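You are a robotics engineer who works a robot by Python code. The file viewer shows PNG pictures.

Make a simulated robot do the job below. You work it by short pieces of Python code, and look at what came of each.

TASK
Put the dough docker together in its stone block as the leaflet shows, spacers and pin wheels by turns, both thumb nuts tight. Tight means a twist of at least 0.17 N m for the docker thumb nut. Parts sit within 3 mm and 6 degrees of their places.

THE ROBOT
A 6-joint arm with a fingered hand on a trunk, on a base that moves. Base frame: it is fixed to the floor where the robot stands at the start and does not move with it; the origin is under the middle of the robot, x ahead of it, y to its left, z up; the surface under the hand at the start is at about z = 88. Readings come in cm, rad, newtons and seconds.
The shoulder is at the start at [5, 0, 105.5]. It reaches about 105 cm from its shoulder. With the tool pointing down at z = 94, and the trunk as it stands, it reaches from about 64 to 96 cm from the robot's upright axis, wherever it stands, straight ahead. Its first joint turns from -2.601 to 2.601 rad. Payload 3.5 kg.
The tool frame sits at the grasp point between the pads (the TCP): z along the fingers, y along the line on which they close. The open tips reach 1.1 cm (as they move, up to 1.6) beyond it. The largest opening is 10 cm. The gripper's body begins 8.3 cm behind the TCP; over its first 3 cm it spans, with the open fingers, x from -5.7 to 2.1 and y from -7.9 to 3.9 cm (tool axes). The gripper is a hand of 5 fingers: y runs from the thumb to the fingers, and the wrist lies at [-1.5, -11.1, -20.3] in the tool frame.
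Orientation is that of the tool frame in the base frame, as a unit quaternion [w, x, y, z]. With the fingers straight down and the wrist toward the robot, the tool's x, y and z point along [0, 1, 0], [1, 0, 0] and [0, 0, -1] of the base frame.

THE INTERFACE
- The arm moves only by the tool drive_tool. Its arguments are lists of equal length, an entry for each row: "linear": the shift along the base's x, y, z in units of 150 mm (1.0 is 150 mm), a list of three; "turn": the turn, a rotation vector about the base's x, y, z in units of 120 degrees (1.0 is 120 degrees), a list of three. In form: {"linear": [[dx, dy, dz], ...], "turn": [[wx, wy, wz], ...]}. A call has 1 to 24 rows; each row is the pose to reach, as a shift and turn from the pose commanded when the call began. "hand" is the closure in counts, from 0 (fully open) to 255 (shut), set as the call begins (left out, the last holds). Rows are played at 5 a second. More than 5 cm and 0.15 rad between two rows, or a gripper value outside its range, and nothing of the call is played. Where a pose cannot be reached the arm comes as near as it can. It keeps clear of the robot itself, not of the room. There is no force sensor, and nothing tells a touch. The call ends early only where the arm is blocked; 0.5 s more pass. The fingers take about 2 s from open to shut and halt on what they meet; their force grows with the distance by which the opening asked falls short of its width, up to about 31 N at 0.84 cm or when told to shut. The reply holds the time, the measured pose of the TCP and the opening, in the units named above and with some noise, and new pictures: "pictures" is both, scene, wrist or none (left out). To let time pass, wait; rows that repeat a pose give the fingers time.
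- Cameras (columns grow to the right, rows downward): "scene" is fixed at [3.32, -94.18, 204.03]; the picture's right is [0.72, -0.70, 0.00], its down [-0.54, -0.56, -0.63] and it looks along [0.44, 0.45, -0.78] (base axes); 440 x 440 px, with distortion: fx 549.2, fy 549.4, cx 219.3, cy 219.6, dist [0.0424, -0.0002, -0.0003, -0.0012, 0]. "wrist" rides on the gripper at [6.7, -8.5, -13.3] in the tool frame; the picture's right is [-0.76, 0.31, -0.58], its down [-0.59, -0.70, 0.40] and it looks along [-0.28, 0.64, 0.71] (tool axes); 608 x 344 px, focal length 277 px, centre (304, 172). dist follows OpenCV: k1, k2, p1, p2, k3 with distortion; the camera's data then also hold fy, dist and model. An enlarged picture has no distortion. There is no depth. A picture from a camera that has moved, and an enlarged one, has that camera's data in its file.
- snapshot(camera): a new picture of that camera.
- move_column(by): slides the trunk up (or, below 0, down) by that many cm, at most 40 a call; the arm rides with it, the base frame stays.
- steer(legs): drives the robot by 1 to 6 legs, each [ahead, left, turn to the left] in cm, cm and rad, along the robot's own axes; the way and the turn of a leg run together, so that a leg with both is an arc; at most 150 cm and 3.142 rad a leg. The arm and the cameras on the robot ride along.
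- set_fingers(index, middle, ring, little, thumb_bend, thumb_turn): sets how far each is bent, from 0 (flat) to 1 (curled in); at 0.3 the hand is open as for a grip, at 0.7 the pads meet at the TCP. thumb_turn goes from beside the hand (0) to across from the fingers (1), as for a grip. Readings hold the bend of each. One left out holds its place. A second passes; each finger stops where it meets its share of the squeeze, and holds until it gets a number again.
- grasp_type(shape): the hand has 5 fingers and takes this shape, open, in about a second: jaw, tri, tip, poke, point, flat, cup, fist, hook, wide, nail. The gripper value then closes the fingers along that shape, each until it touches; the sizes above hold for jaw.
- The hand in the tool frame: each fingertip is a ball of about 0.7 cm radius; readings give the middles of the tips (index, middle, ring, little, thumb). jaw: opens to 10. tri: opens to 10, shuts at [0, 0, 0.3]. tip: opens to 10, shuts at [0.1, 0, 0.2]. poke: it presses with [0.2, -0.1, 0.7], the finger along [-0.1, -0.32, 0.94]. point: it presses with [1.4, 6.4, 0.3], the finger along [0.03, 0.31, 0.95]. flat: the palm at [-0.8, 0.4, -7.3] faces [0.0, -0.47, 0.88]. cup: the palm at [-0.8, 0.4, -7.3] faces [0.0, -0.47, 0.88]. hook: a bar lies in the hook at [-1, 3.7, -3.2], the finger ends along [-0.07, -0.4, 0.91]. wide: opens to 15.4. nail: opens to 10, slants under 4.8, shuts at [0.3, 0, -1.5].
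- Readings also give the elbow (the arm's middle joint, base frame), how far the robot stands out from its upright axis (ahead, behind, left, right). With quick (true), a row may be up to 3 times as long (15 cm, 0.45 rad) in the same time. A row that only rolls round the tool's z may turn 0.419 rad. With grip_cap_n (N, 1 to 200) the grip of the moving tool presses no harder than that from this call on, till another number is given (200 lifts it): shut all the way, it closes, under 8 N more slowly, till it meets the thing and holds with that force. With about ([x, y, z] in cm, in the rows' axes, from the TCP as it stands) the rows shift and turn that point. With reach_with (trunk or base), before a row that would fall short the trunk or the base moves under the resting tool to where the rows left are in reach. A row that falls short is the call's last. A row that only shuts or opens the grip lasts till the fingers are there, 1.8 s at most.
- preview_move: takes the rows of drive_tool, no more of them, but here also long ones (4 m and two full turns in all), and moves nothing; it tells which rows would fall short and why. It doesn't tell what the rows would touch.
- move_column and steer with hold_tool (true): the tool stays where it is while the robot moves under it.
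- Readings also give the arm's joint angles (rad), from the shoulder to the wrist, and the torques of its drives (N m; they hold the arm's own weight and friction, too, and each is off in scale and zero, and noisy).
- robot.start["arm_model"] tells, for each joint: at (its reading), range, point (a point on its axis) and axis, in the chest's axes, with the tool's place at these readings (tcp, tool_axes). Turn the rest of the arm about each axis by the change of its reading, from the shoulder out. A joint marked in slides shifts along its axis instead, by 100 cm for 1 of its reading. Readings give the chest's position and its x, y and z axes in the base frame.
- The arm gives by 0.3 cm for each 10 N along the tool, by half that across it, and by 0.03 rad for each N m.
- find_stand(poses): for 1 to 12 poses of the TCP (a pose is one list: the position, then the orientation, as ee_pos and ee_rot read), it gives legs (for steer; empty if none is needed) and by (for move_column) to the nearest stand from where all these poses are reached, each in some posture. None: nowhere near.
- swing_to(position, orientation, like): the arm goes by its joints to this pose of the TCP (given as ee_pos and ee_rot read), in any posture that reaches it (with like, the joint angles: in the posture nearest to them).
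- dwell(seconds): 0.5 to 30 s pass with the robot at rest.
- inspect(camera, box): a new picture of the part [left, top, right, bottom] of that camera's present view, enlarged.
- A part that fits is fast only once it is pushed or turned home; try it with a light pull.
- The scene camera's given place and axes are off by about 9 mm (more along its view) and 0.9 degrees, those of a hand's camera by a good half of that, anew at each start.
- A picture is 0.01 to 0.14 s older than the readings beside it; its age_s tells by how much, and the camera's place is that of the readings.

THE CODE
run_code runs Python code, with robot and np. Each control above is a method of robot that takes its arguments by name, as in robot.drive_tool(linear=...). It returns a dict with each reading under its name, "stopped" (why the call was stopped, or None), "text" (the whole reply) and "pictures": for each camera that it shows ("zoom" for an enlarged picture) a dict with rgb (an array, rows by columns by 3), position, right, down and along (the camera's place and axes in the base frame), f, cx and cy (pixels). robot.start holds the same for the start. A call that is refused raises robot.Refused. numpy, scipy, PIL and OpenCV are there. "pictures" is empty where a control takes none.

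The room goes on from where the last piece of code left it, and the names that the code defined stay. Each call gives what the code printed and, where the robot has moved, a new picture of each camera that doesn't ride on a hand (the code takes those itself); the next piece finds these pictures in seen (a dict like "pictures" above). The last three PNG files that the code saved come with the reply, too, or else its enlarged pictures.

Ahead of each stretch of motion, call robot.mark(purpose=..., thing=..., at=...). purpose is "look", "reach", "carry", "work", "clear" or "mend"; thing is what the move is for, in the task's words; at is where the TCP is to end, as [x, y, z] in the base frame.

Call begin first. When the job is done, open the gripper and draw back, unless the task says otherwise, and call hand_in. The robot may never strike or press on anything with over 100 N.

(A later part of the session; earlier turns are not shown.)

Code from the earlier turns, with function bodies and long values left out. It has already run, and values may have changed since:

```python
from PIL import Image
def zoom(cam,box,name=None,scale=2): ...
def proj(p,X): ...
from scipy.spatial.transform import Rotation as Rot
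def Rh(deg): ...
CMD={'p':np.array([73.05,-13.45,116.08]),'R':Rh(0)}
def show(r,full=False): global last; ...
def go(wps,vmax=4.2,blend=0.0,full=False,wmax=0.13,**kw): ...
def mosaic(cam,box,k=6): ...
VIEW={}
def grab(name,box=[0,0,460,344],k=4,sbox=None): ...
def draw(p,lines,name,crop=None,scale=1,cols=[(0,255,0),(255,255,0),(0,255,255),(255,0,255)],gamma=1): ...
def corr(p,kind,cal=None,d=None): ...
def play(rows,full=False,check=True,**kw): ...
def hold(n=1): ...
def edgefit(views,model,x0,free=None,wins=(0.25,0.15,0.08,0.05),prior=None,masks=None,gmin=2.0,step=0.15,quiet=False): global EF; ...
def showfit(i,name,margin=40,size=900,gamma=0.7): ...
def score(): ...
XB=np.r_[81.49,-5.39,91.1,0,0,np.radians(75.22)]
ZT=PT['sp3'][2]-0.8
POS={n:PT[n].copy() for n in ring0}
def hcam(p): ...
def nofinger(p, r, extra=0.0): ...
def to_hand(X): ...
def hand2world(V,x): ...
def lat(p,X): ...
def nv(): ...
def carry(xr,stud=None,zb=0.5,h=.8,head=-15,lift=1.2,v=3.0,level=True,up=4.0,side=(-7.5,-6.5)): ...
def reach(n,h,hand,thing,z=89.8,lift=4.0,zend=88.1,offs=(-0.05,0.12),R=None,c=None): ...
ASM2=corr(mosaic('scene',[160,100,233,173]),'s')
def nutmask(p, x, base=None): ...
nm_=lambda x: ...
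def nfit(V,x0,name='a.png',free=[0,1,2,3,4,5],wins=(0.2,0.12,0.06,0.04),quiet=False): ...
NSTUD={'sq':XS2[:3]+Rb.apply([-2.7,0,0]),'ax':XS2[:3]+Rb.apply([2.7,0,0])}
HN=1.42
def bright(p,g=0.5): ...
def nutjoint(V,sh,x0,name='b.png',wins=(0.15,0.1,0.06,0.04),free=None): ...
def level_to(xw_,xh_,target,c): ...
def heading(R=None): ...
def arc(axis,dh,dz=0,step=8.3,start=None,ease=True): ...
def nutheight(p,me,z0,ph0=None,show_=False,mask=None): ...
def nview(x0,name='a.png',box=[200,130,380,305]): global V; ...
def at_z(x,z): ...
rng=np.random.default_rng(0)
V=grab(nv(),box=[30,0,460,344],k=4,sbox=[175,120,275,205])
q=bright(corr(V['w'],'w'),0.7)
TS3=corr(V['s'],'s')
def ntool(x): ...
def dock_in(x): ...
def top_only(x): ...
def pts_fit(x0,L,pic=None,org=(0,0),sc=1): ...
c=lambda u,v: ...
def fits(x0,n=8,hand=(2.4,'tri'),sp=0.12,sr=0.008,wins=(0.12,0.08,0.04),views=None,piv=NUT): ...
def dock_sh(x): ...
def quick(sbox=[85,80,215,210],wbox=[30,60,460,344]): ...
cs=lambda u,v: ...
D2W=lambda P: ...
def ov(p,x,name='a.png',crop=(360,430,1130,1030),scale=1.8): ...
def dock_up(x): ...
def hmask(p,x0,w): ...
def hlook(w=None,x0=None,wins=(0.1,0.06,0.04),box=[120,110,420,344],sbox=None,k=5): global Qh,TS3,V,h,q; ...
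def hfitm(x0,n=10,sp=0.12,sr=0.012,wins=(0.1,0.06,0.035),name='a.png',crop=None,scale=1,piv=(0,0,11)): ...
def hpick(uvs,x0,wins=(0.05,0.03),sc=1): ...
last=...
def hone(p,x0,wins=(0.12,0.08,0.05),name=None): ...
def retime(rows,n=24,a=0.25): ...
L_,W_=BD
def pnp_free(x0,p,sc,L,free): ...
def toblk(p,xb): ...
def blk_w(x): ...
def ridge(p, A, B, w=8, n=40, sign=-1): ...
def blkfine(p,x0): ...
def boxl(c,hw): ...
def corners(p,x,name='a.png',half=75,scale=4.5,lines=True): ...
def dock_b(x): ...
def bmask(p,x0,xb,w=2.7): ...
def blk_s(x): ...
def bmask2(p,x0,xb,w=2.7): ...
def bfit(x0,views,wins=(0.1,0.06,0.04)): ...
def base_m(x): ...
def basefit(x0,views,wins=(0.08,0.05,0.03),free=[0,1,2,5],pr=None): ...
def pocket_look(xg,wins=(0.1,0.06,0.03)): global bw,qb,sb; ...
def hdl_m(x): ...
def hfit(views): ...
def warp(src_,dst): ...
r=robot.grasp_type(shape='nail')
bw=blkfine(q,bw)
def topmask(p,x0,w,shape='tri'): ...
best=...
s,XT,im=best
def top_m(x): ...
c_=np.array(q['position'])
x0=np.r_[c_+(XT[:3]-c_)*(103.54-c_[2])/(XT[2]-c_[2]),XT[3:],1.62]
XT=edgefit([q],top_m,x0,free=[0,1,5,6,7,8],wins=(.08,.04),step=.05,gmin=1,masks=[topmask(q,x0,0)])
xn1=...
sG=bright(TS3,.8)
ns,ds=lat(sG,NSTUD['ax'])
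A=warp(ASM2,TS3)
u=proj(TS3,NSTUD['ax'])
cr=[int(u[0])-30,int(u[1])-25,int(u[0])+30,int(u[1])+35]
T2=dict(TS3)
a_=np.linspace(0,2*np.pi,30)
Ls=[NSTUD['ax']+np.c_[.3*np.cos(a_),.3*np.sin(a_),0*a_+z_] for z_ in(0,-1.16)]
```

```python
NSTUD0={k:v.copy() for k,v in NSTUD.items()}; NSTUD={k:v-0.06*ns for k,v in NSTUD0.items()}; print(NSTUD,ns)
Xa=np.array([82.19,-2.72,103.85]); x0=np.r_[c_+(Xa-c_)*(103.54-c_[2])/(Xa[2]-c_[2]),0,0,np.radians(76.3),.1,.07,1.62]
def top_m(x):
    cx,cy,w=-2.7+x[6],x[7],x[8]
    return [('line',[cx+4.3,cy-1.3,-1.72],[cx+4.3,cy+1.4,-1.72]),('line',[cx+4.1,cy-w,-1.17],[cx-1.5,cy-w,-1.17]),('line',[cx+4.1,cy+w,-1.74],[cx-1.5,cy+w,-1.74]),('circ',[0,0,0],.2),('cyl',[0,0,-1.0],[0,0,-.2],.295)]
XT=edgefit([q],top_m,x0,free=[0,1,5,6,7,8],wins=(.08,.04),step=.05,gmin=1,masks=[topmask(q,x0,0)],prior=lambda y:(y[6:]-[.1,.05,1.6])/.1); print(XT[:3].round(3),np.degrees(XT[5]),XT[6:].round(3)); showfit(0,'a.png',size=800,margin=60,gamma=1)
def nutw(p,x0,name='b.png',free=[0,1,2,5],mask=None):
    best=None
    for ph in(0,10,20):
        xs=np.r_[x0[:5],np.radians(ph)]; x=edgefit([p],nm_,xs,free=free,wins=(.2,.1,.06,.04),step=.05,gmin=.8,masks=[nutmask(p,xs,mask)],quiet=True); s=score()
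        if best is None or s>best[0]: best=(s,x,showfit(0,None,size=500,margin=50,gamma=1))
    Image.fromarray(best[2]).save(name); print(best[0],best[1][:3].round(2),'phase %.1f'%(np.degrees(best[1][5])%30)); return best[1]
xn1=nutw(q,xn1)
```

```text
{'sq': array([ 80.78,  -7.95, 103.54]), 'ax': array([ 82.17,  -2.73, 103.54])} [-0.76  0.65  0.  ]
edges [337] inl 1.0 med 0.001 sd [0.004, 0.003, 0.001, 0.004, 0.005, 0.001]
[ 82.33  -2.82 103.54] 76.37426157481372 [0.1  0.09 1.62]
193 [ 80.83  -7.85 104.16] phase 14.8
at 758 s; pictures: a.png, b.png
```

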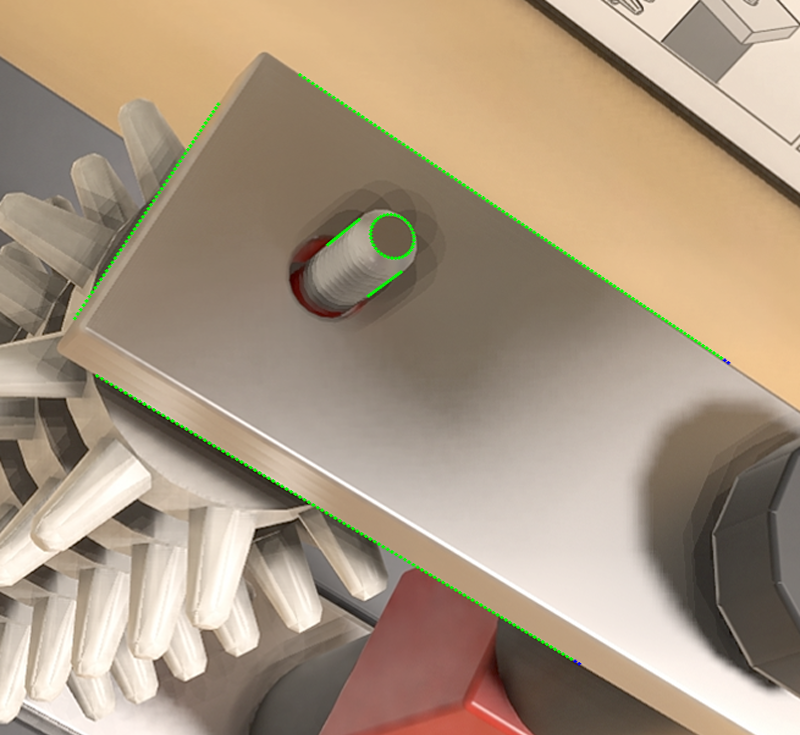

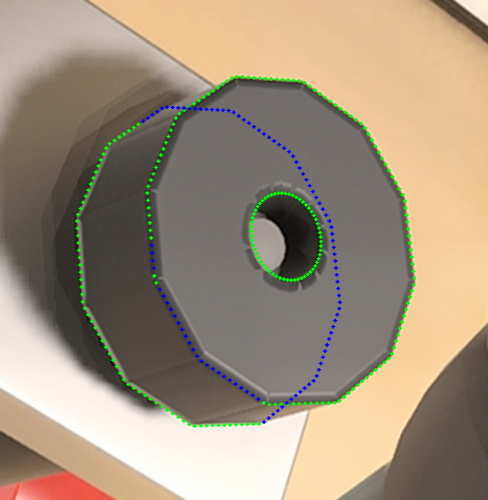

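```python
POS['n2']=np.array([40.24,-65.06,ZT+1.42])
r=reach('n2',-59.7,166,'second thumb nut',z=90.0,lift=1.5,zend=88.4,offs=(-0.05,0.3))
x0,Q_=to_hand(POS['n2']); print(x0)
xp=nview(np.r_[x0,0,0,0],box=[190,130,380,305]); print(at_z(xp,x0[2]),r['joint torques'])
```

```text
t 763.7 pos [40.19, -65.33, 90.01] err [ 0.18 -0.08  0.01] rot(deg) [-0.56  0.32 -0.03] w 3.47 stopped None
24 [0.14, 2.5, -1.44] [0.17, -2.52, -1.49] 16.14
[-0.05  0.3   0.35]
nut in hand [-0.35  0.13  0.52] phase -0.1 131
[-0.24  0.04  0.35] [-0.28, 16.14, -0.44, -5.39, 0.5, 0.65, -0.07]
at 764 s; pictures: scene, a.png
```

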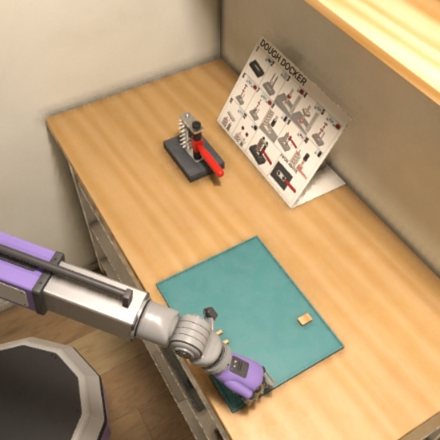

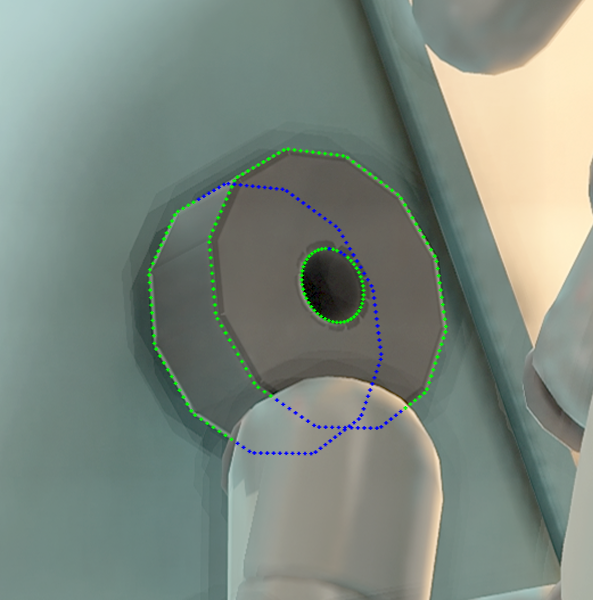

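```python
hh=bright(hcam(V['w']),.7); zf=ZT-CMD['p'][2]; a_=np.linspace(0,2*np.pi,30)
Ls=[np.c_[-0.2+2.5+.75*np.cos(a_),.75*np.sin(a_)-.05,0*a_+zf+.3]]+[np.array([[x_,-4,zf],[x_,4,zf]]) for x_ in(2,3,4)]
draw(hh,Ls,'a.png',scale=1)
```

```text
at 764 s; pictures: a.png
```

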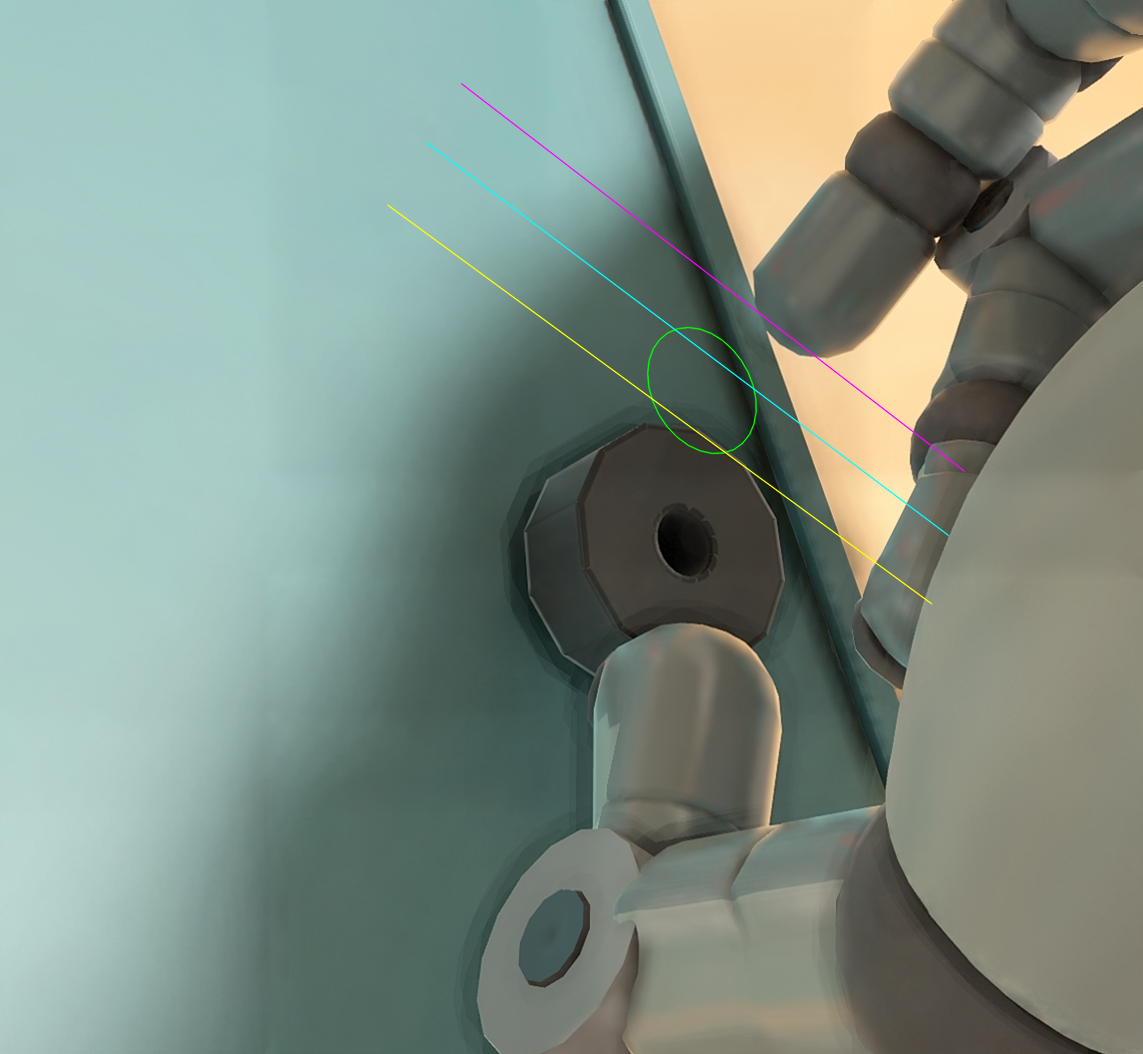

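```python
Q=CMD['R']*Rh(0).inv(); d=Q.apply([-0.17,-0.23,0]); t0=last['joint torques'][1]
r=go([(CMD['p']+d+[0,0,-0.4],None),(CMD['p']+d+[0,0,-1.55],None)],vmax=0.7,hand=175); print('contact torque',round(t0-r['joint torques'][1],1),r['fingertips'][0],r['fingertips'][4])
r=play(hold(8),hand=255,grip_cap_n=5,check=False); print(r['fingertips'][0],r['fingertips'][4],round(t0-r['joint torques'][1],1))
V=grab(nv(),box=[215,130,375,295],k=6); V2=dict(V); V2['w']=bright(V['w'])
xr=nfit(V2,np.r_[-0.1,0.28,2.0,0,0,0]); print(score())
V1=dict(VIEW['v120']); V1['w']=bright(V1['w']); xr1=nfit(V1,np.r_[-0.1,0.28,2.0,0,0,0],name='b.png')
```

```text
t 764.7 pos [39.81, -65.08, 88.47] err [0.09 0.14 0.02] rot(deg) [-0.45  0.35 -0.03] w 3.13 stopped None
contact torque -0.5 [0.24, 2.37, -1.34] [0.18, -2.36, -1.43]
t 767.1 pos [39.81, -65.07, 88.48] err [0.09 0.15 0.03] rot(deg) [-0.56  0.32 -0.03] w 1.9 stopped None
[0.34, 1.6, -1.37] [0.27, -1.74, -1.6] 0.4
edges [150] inl 0.99 med 0.004 sd [0.015, 0.01, 0.02, 0.004, 0.006, 0.011]
nut in hand [-0.21  0.38  2.  ] rot [-0.67 -3.18  0.97]
136
edges [159] inl 0.97 med 0.003 sd [0.013, 0.01, 0.019, 0.004, 0.006, 0.011]
nut in hand [-0.19  0.23  2.04] rot [-0.07 -2.68  0.32]
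at 767 s; pictures: scene, a.png, b.png
```

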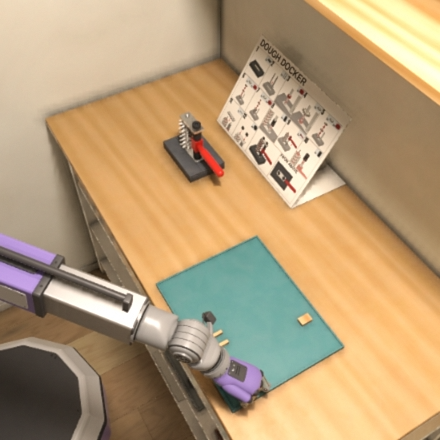

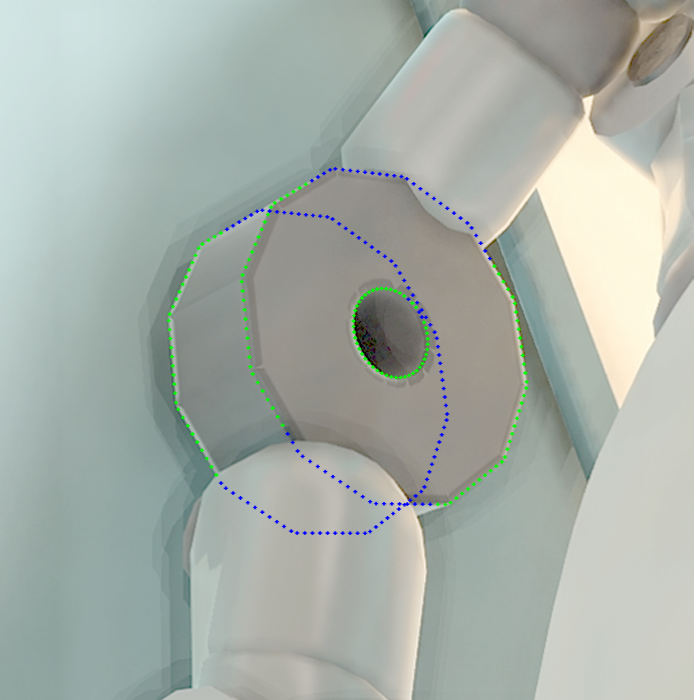

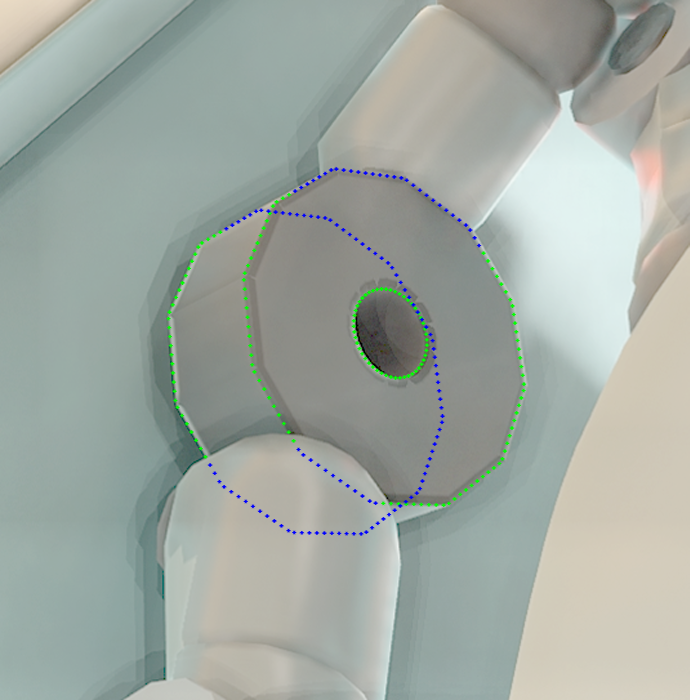

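```python
a=bright(zoom('wrist',[262,180,363,237]),.55); b=bright(zoom('scene',[225,360,298,433]),.7)
Image.fromarray(a['rgb']).resize((1216,688),Image.LANCZOS).save('a.png'); Image.fromarray(b['rgb']).resize((880,880),Image.LANCZOS).save('b.png'); draw(bright(hcam(VIEW['v120']['w']),.55),[],'c.png')
```

```text
at 767 s; pictures: a.png, b.png, c.png
```

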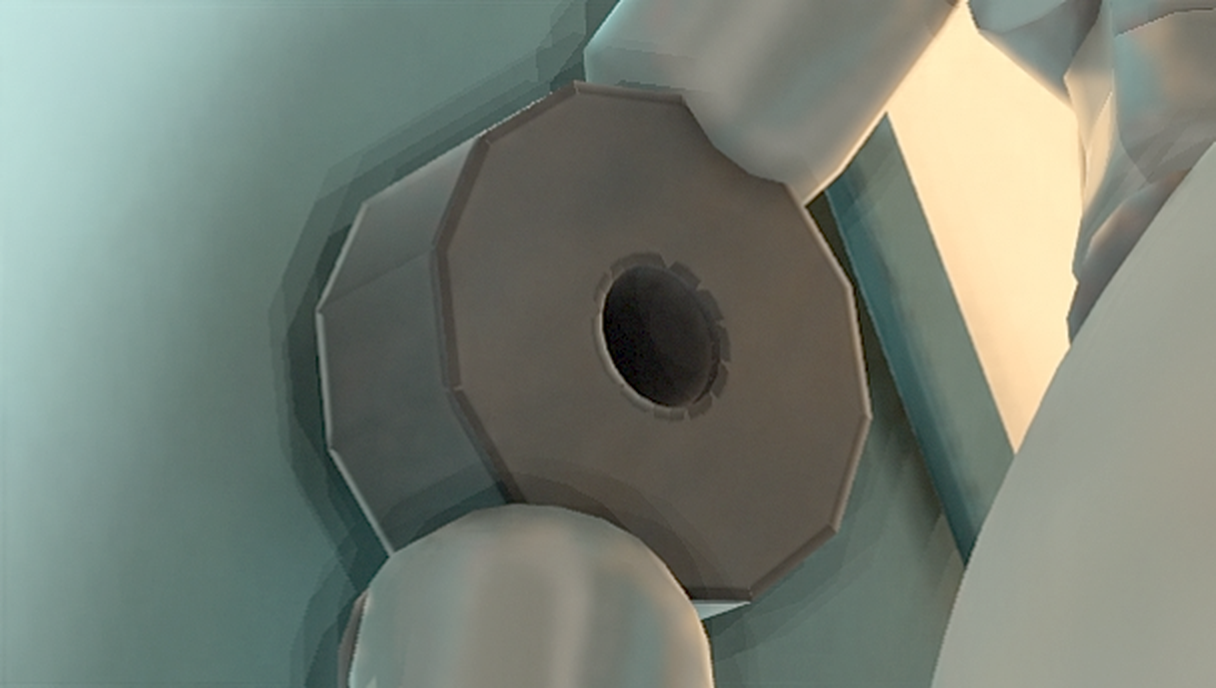

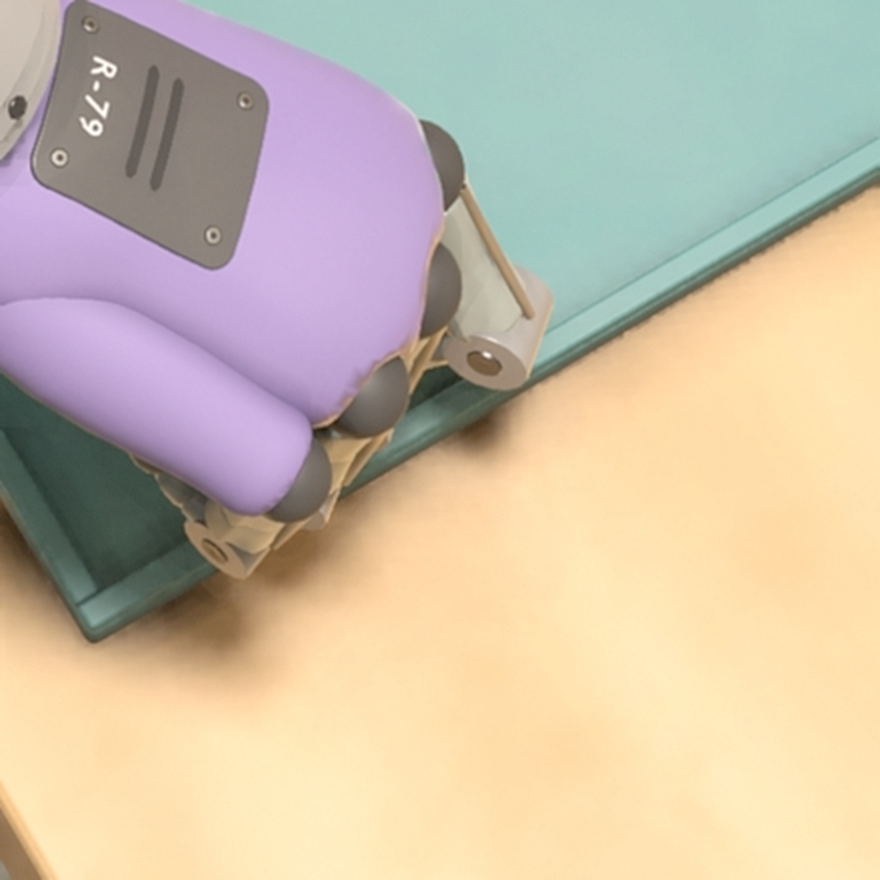

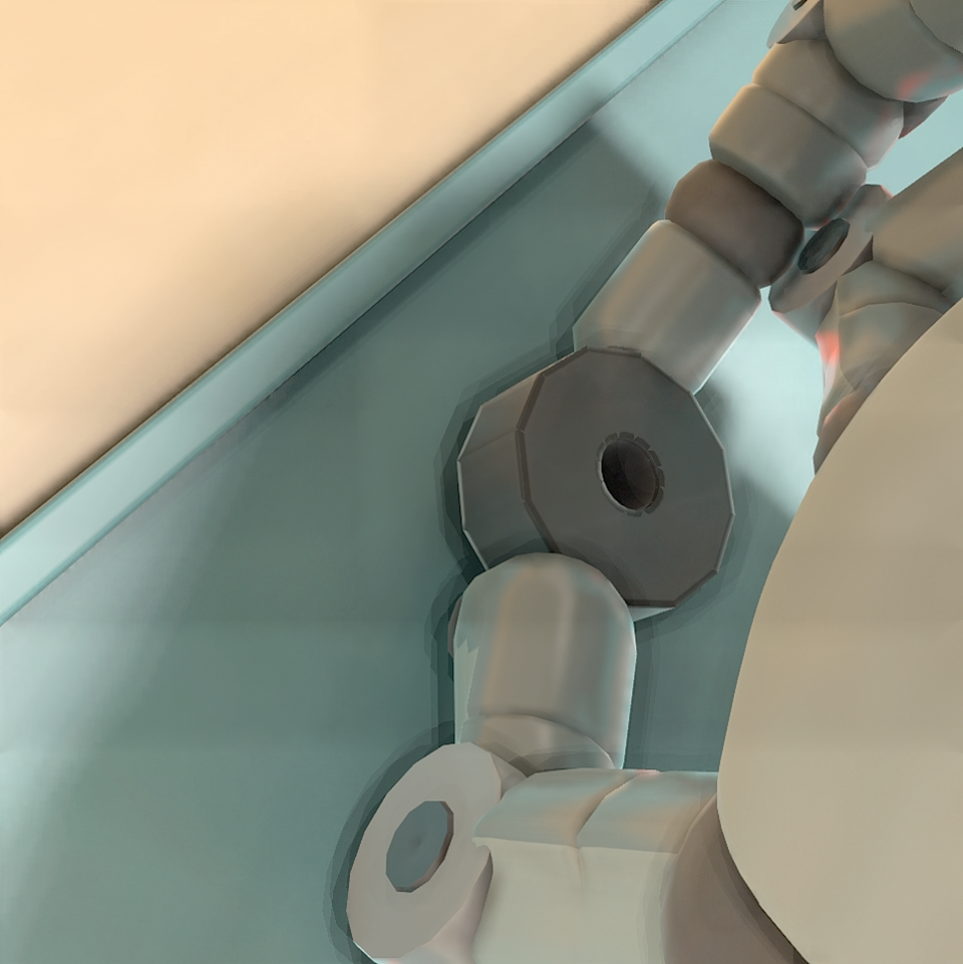

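```python
xc=xr.copy(); xc[3:5]*=0.4; xc[:3]=at_z(xr,1.97)
robot.mark(purpose='carry',thing='second thumb nut',at=[float(NSTUD['ax'][0]),float(NSTUD['ax'][1]),102.3])
r=carry(xc,NSTUD['ax'],zb=0.85,h=HN)
def nutlook2(xh0):
    global V
    V=grab(nv(),box=[170,120,380,305],k=6,sbox=[160,95,233,168]); q=bright(corr(V['w'],'w'),.7); best=None; hh=hcam(V['w']); nf=nofinger(hh,V['r'],0.15); xw=hand2world(V,xh0); un=proj(q,xw[:3]+[0,0,-.6]); rn=1.75*q['f']/((xw[:3]-q['position'])@q['along'])
    m=lambda x:top_m(np.r_[x[:6],XT[6:]])[:3]+[('cyl',[0,0,-1.0],[0,0,-.5],.295)]
    mk_=lambda uv,P: nf(uv,P)&(np.linalg.norm(uv-un,axis=1)>rn)
    for dx in(-.15,0,.15):
      for dy in(-.15,0,.15):
        x=edgefit([q],m,np.r_[NSTUD['ax']+[dx+.1,dy-.05,0],XT[3:6]],free=[0,1,5],wins=(0.1,0.06,0.04),step=0.04,gmin=0.8,quiet=True,masks=[mk_],prior=lambda y:np.array([(y[5]-XT[5])/.005])); s=score()
        if best is None or s>best[0]: best=(s,x,showfit(0,None,size=800,margin=120,gamma=1))
    sh=NSTUD['ax']-best[1][:3]; Image.fromarray(best[2]).save('a.png'); xnw,xnh=nutjoint(V,sh,np.r_[xw[:3]+sh,xw[3:]])
    cb=xnw[:3]+Rot.from_rotvec(xnw[3:]).apply([0,0,-HN]); print('shift',sh,best[0],np.degrees(best[1][5]).round(2),'bottom - stud',cb-NSTUD['ax']); return xnw,xnh
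xnw,xnh=nutlook2(xc)
```

```text
t 768.3 pos [39.92, -65.27, 91.05] err [ 0.2  -0.05  0.1 ] rot(deg) [-0.56  0.32 -0.14] w 1.9 stopped None
rows 24 v 4.25
t 774.0 pos [82.38, -3.08, 103.76] err [ 0.13  0.06 -0.07] rot(deg) [-0.51  0.06 -0.11] w 1.88 stopped None
[0.28, 1.7, -1.36] [0.18, -1.79, -1.46] 17.62
edges [201, 115] inl 0.65 med 0.013 sd [0.004, 0.002, 0.003, 0.006, 0.007, 0.011]
 in hand [0.05 0.23 1.74] [-1.07  0.55  1.54] world tilt [-0.91  1.94]
shift [-0.08  0.24  0.  ] 135 76.5 bottom - stud [ 0.19 -0.04  0.59]
at 774 s; pictures: scene, a.png, b.png
```

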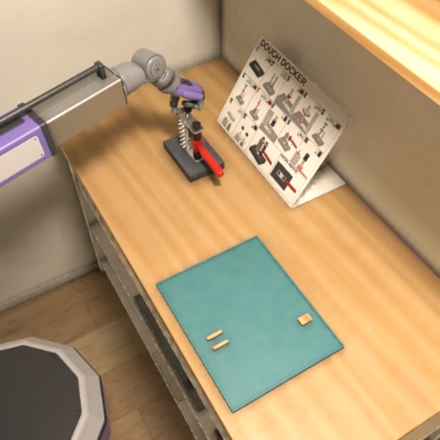

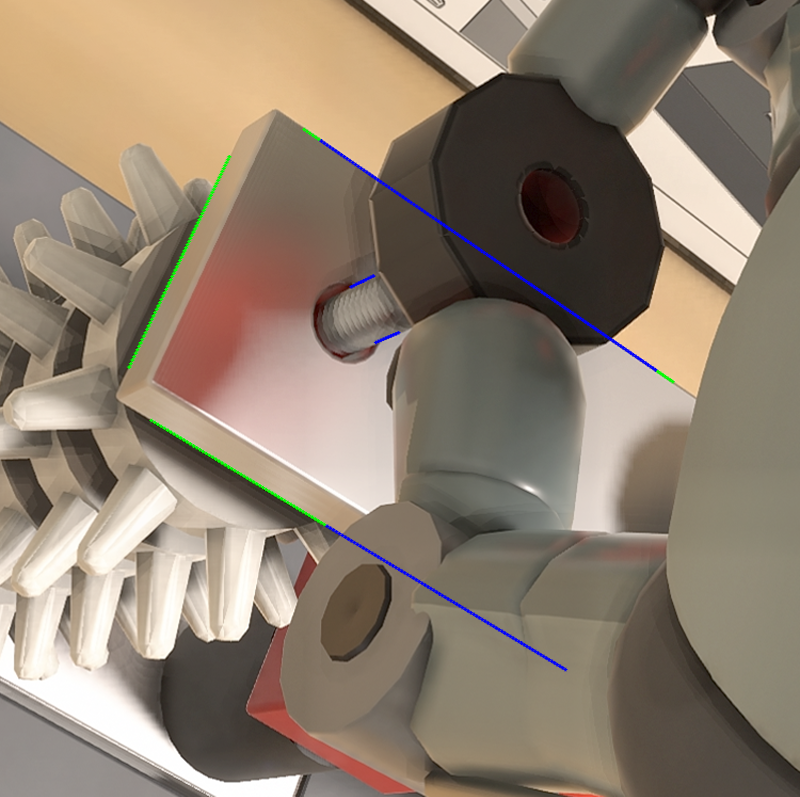

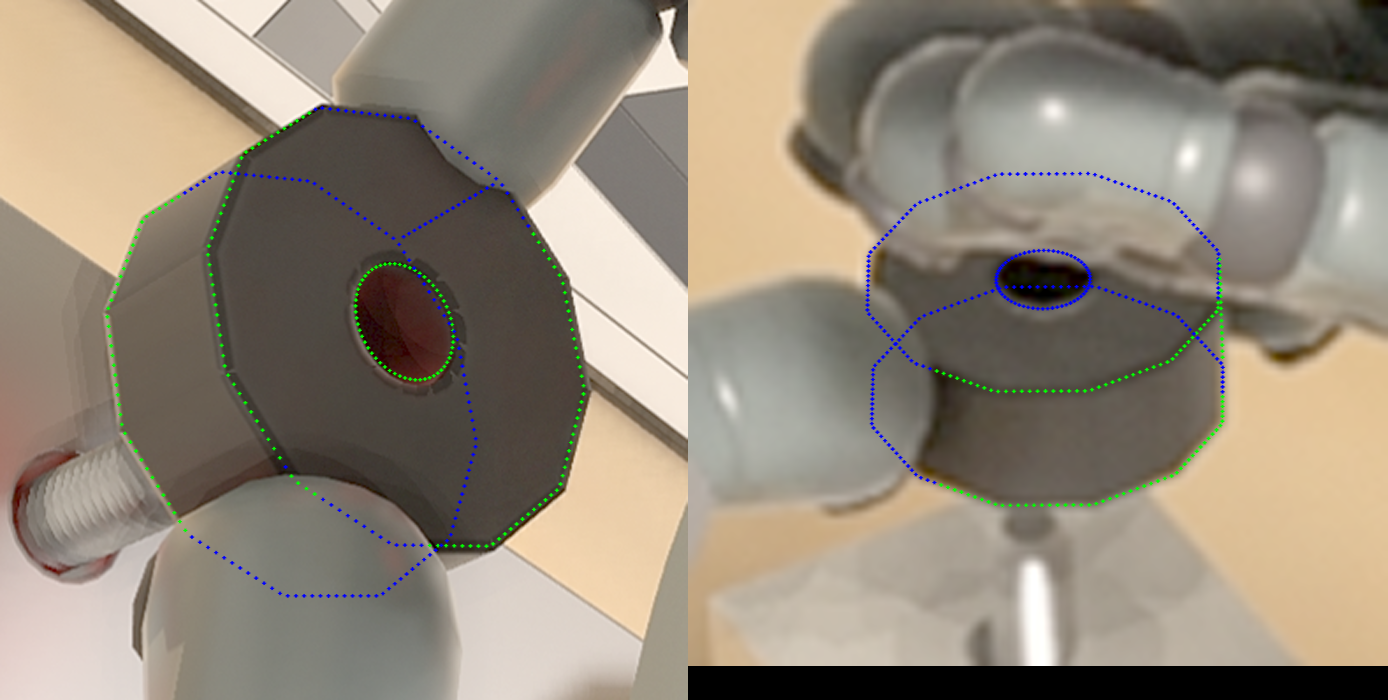

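```python
p_,R_=level_to(xnw,xnh,NSTUD['ax']+[0,0,.2],[0,0,-HN]); print(p_-CMD['p'])
r=go([(p_,R_)],vmax=0.3,wmax=0.03); print(r['fingertips'][0],r['fingertips'][4],r['joint torques'][1])
xnw,xnh=nutlook2(xnh)
```

```text
[-0.18  0.04 -0.4 ]
t 775.1 pos [82.11, -3.06, 103.43] err [ 0.03  0.04 -0.  ] rot(deg) [-0.77  0.04 -0.3 ] w 1.88 stopped None
[0.28, 1.7, -1.36] [0.18, -1.79, -1.46] 16.76
edges [199, 111] inl 0.76 med 0.013 sd [0.004, 0.002, 0.004, 0.006, 0.008, 0.012]
 in hand [0.03 0.22 1.74] [-1.64  0.56  1.55] world tilt [-0.7   0.26]
shift [-0.08  0.13  0.  ] 135 76.34 bottom - stud [-0.1  -0.09  0.23]
at 775 s; pictures: scene, a.png, b.png
```

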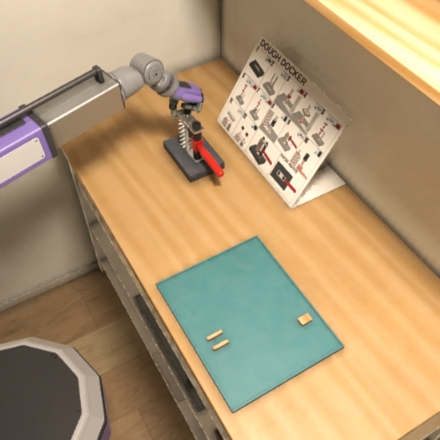

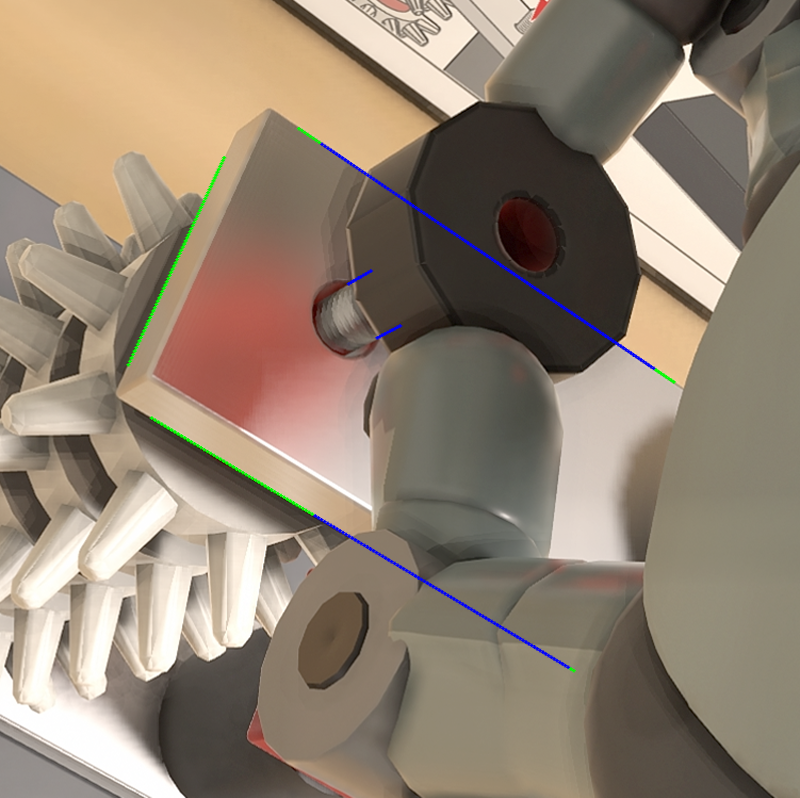

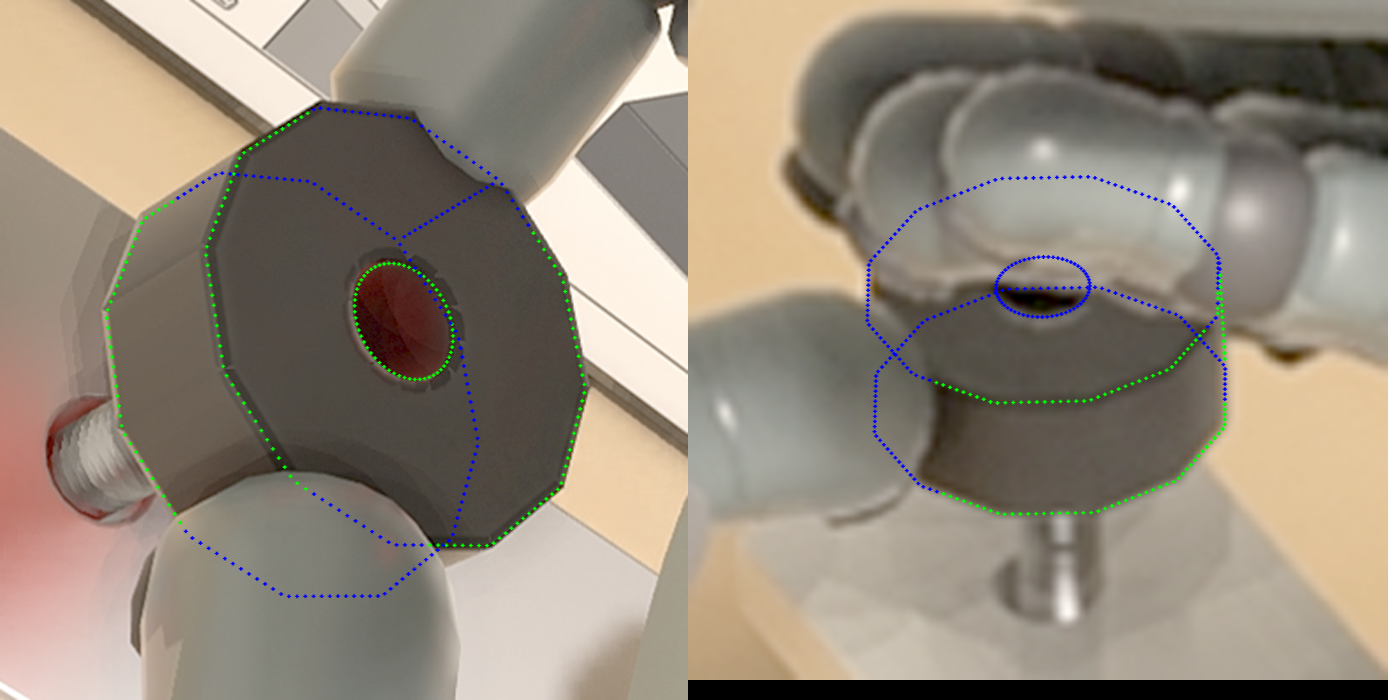

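```python
r=go([(CMD['p']+[.09,.08,-.1],None),(CMD['p']+[.09,.08,-.52],None)],vmax=0.15); print(r['fingertips'][0],r['fingertips'][4],r['joint torques'])
xnw,xnh=nutlook2(xnh)
```

```text
t 776.2 pos [82.29, -2.97, 103.0] err [0.12 0.05 0.09] rot(deg) [-0.78  0.04 -0.14] w 1.93 stopped None
[0.28, 1.7, -1.36] [0.18, -1.79, -1.46] [-0.27, 16.78, -0.37, 0.06, 0.35, 0.55, -0.14]
edges [197, 115] inl 0.83 med 0.013 sd [0.004, 0.002, 0.004, 0.004, 0.006, 0.011]
 in hand [0.02 0.24 1.77] [-2.76  0.61  1.83] world tilt [-1.71  0.56]
shift [0.01 0.04 0.  ] 119 76.21 bottom - stud [-0.01 -0.01 -0.12]
at 776 s; pictures: scene, a.png, b.png
```

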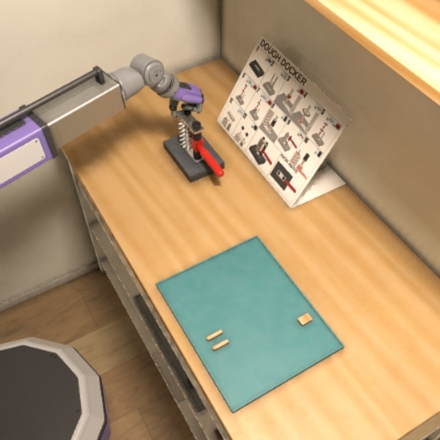

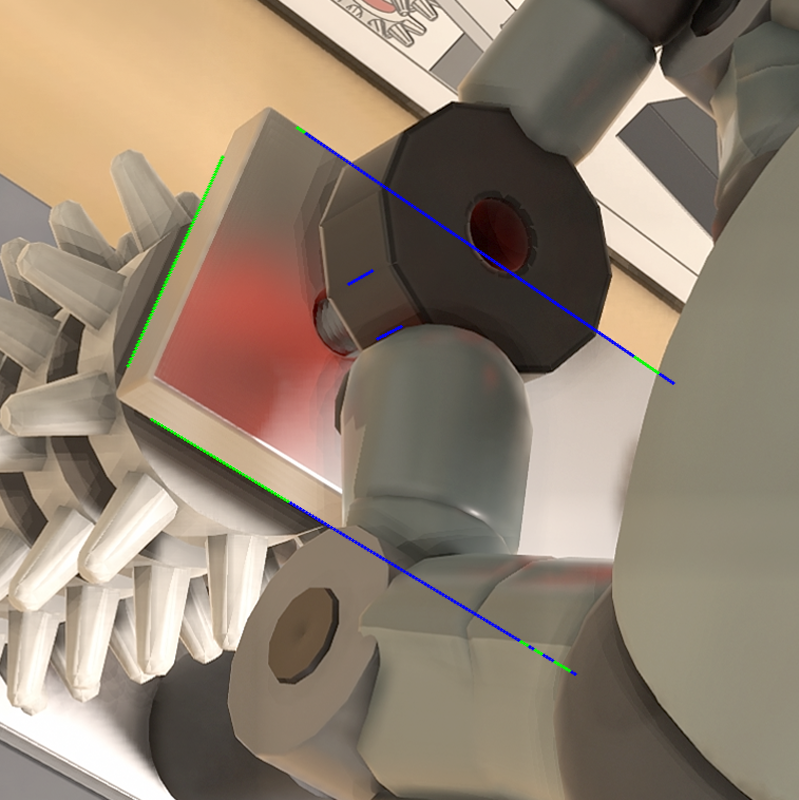

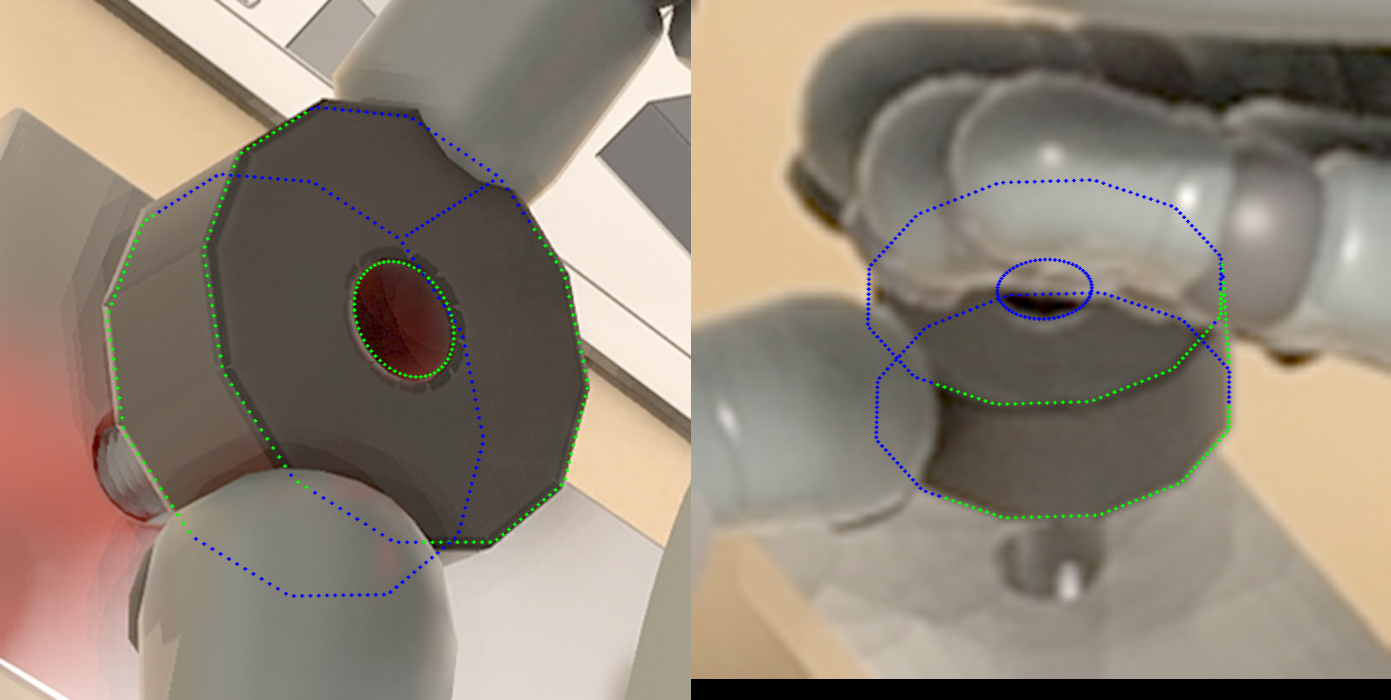

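```python
r=go([(CMD['p']+[0,0,-.62],None)],vmax=0.15); print(r['fingertips'][0],r['fingertips'][4],r['joint torques'])
xnw,xnh=nutlook2(xnh)
```

```text
t 777.4 pos [82.25, -2.91, 102.51] err [0.08 0.11 0.22] rot(deg) [-0.78  0.04 -0.14] w 1.96 stopped None
[0.28, 1.7, -1.36] [0.18, -1.79, -1.46] [0.64, 15.84, 0.01, -0.14, 0.24, 0.47, -0.18]
edges [199, 115] inl 0.73 med 0.019 sd [0.005, 0.003, 0.005, 0.005, 0.006, 0.015]
 in hand [-0.02  0.29  1.86] [-0.43 -1.3   3.15] world tilt [ 0.05 -1.75]
shift [-0.2   0.14  0.  ] 117 75.82 bottom - stud [ 0.02  0.03 -0.7 ]
at 777 s; pictures: scene, a.png, b.png
```

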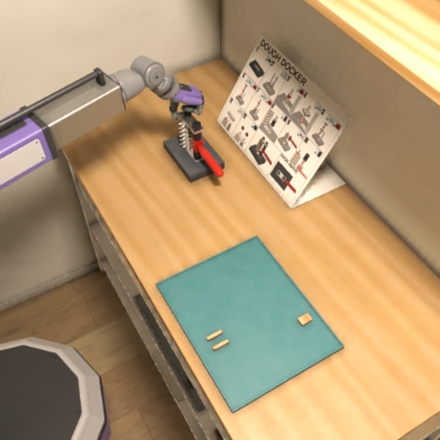

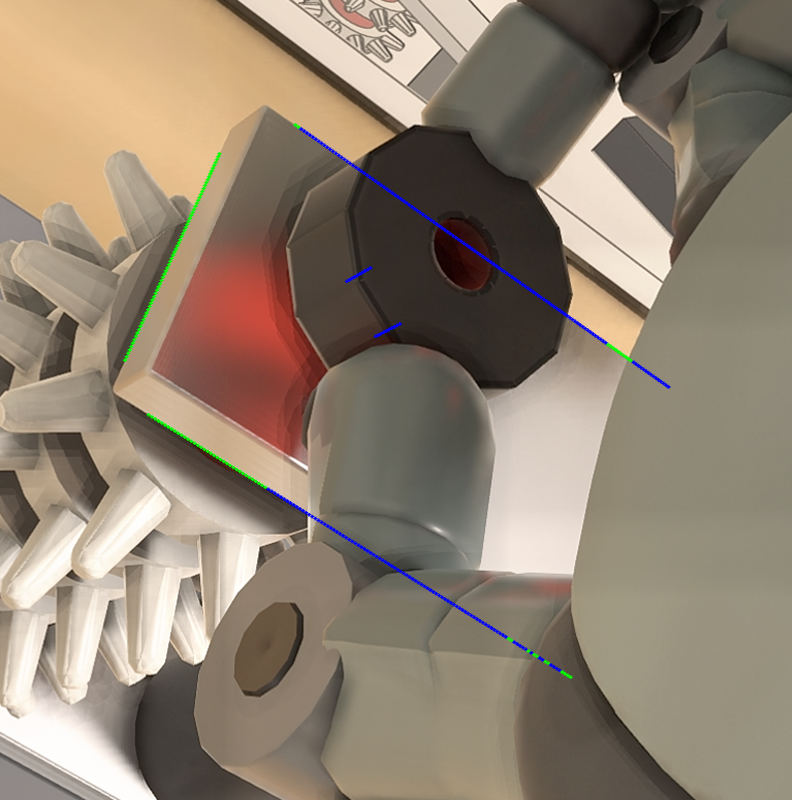

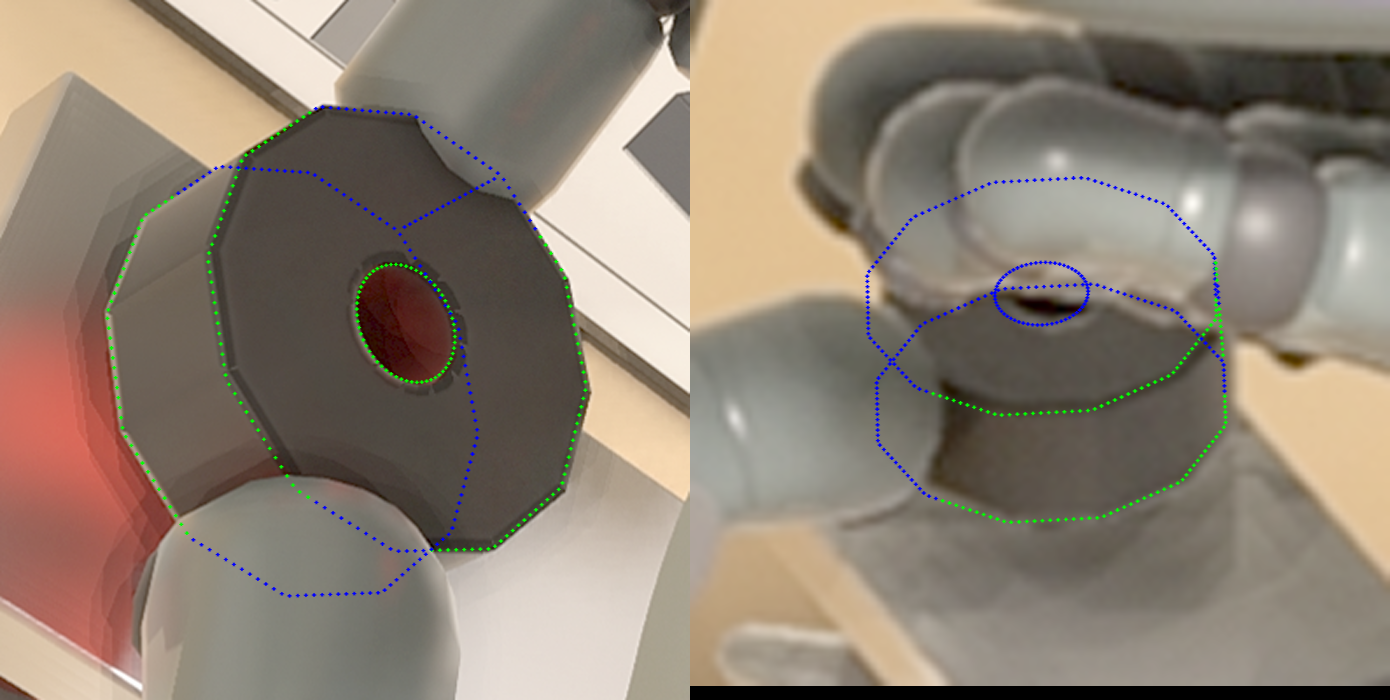

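```python
Q=CMD['R']*Rh(0).inv(); ax=CMD['p']+Q.apply([0.0,0.26,1.3]); print(ax)
robot.mark(purpose='work',thing='second thumb nut',at=(CMD['p']+[0,0,-.1]).round(1).tolist())
r=play(arc(ax,-86-heading(),dz=-0.12)); print(r['fingertips'][0],r['fingertips'][4],r['joint torques'])
xa=nview(np.r_[0,.26,1.9,0,0,0],name='a.png')
r=play(hold(2),hand=166,check=False); print(r['fingertips'][0],r['fingertips'][4],r['joint torques'])
xb=nview(xa,name='b.png'); draw(bright(corr(mosaic('scene',[160,95,233,168]),'s'),.8),[],'c.png',scale=2)
```

```text
[ 82.22  -2.81 103.6 ]
t 779.6 pos [82.06, -2.77, 102.37] err [0.06 0.06 0.2 ] rot(deg) [-0.62  0.49 -0.23] w 1.97 stopped None
[0.28, 1.7, -1.36] [0.2, -1.77, -1.53] [0.13, 16.48, -0.16, -1.19, -0.26, -0.33, -0.06]
nut in hand [-0.1   0.33  2.05] phase 4.1 93
t 781.3 pos [82.15, -2.72, 102.32] err [0.15 0.11 0.15] rot(deg) [-0.52  0.73  0.11] w 3.45 stopped None
[0.18, 2.51, -1.45] [0.06, -2.54, -1.46] [-0.04, 18.95, -0.06, -0.79, -0.32, -0.17, -0.06]
nut in hand [-0.12  0.27  2.13] phase 4.3 128
at 781 s; pictures: scene, a.png, b.png, c.png
```

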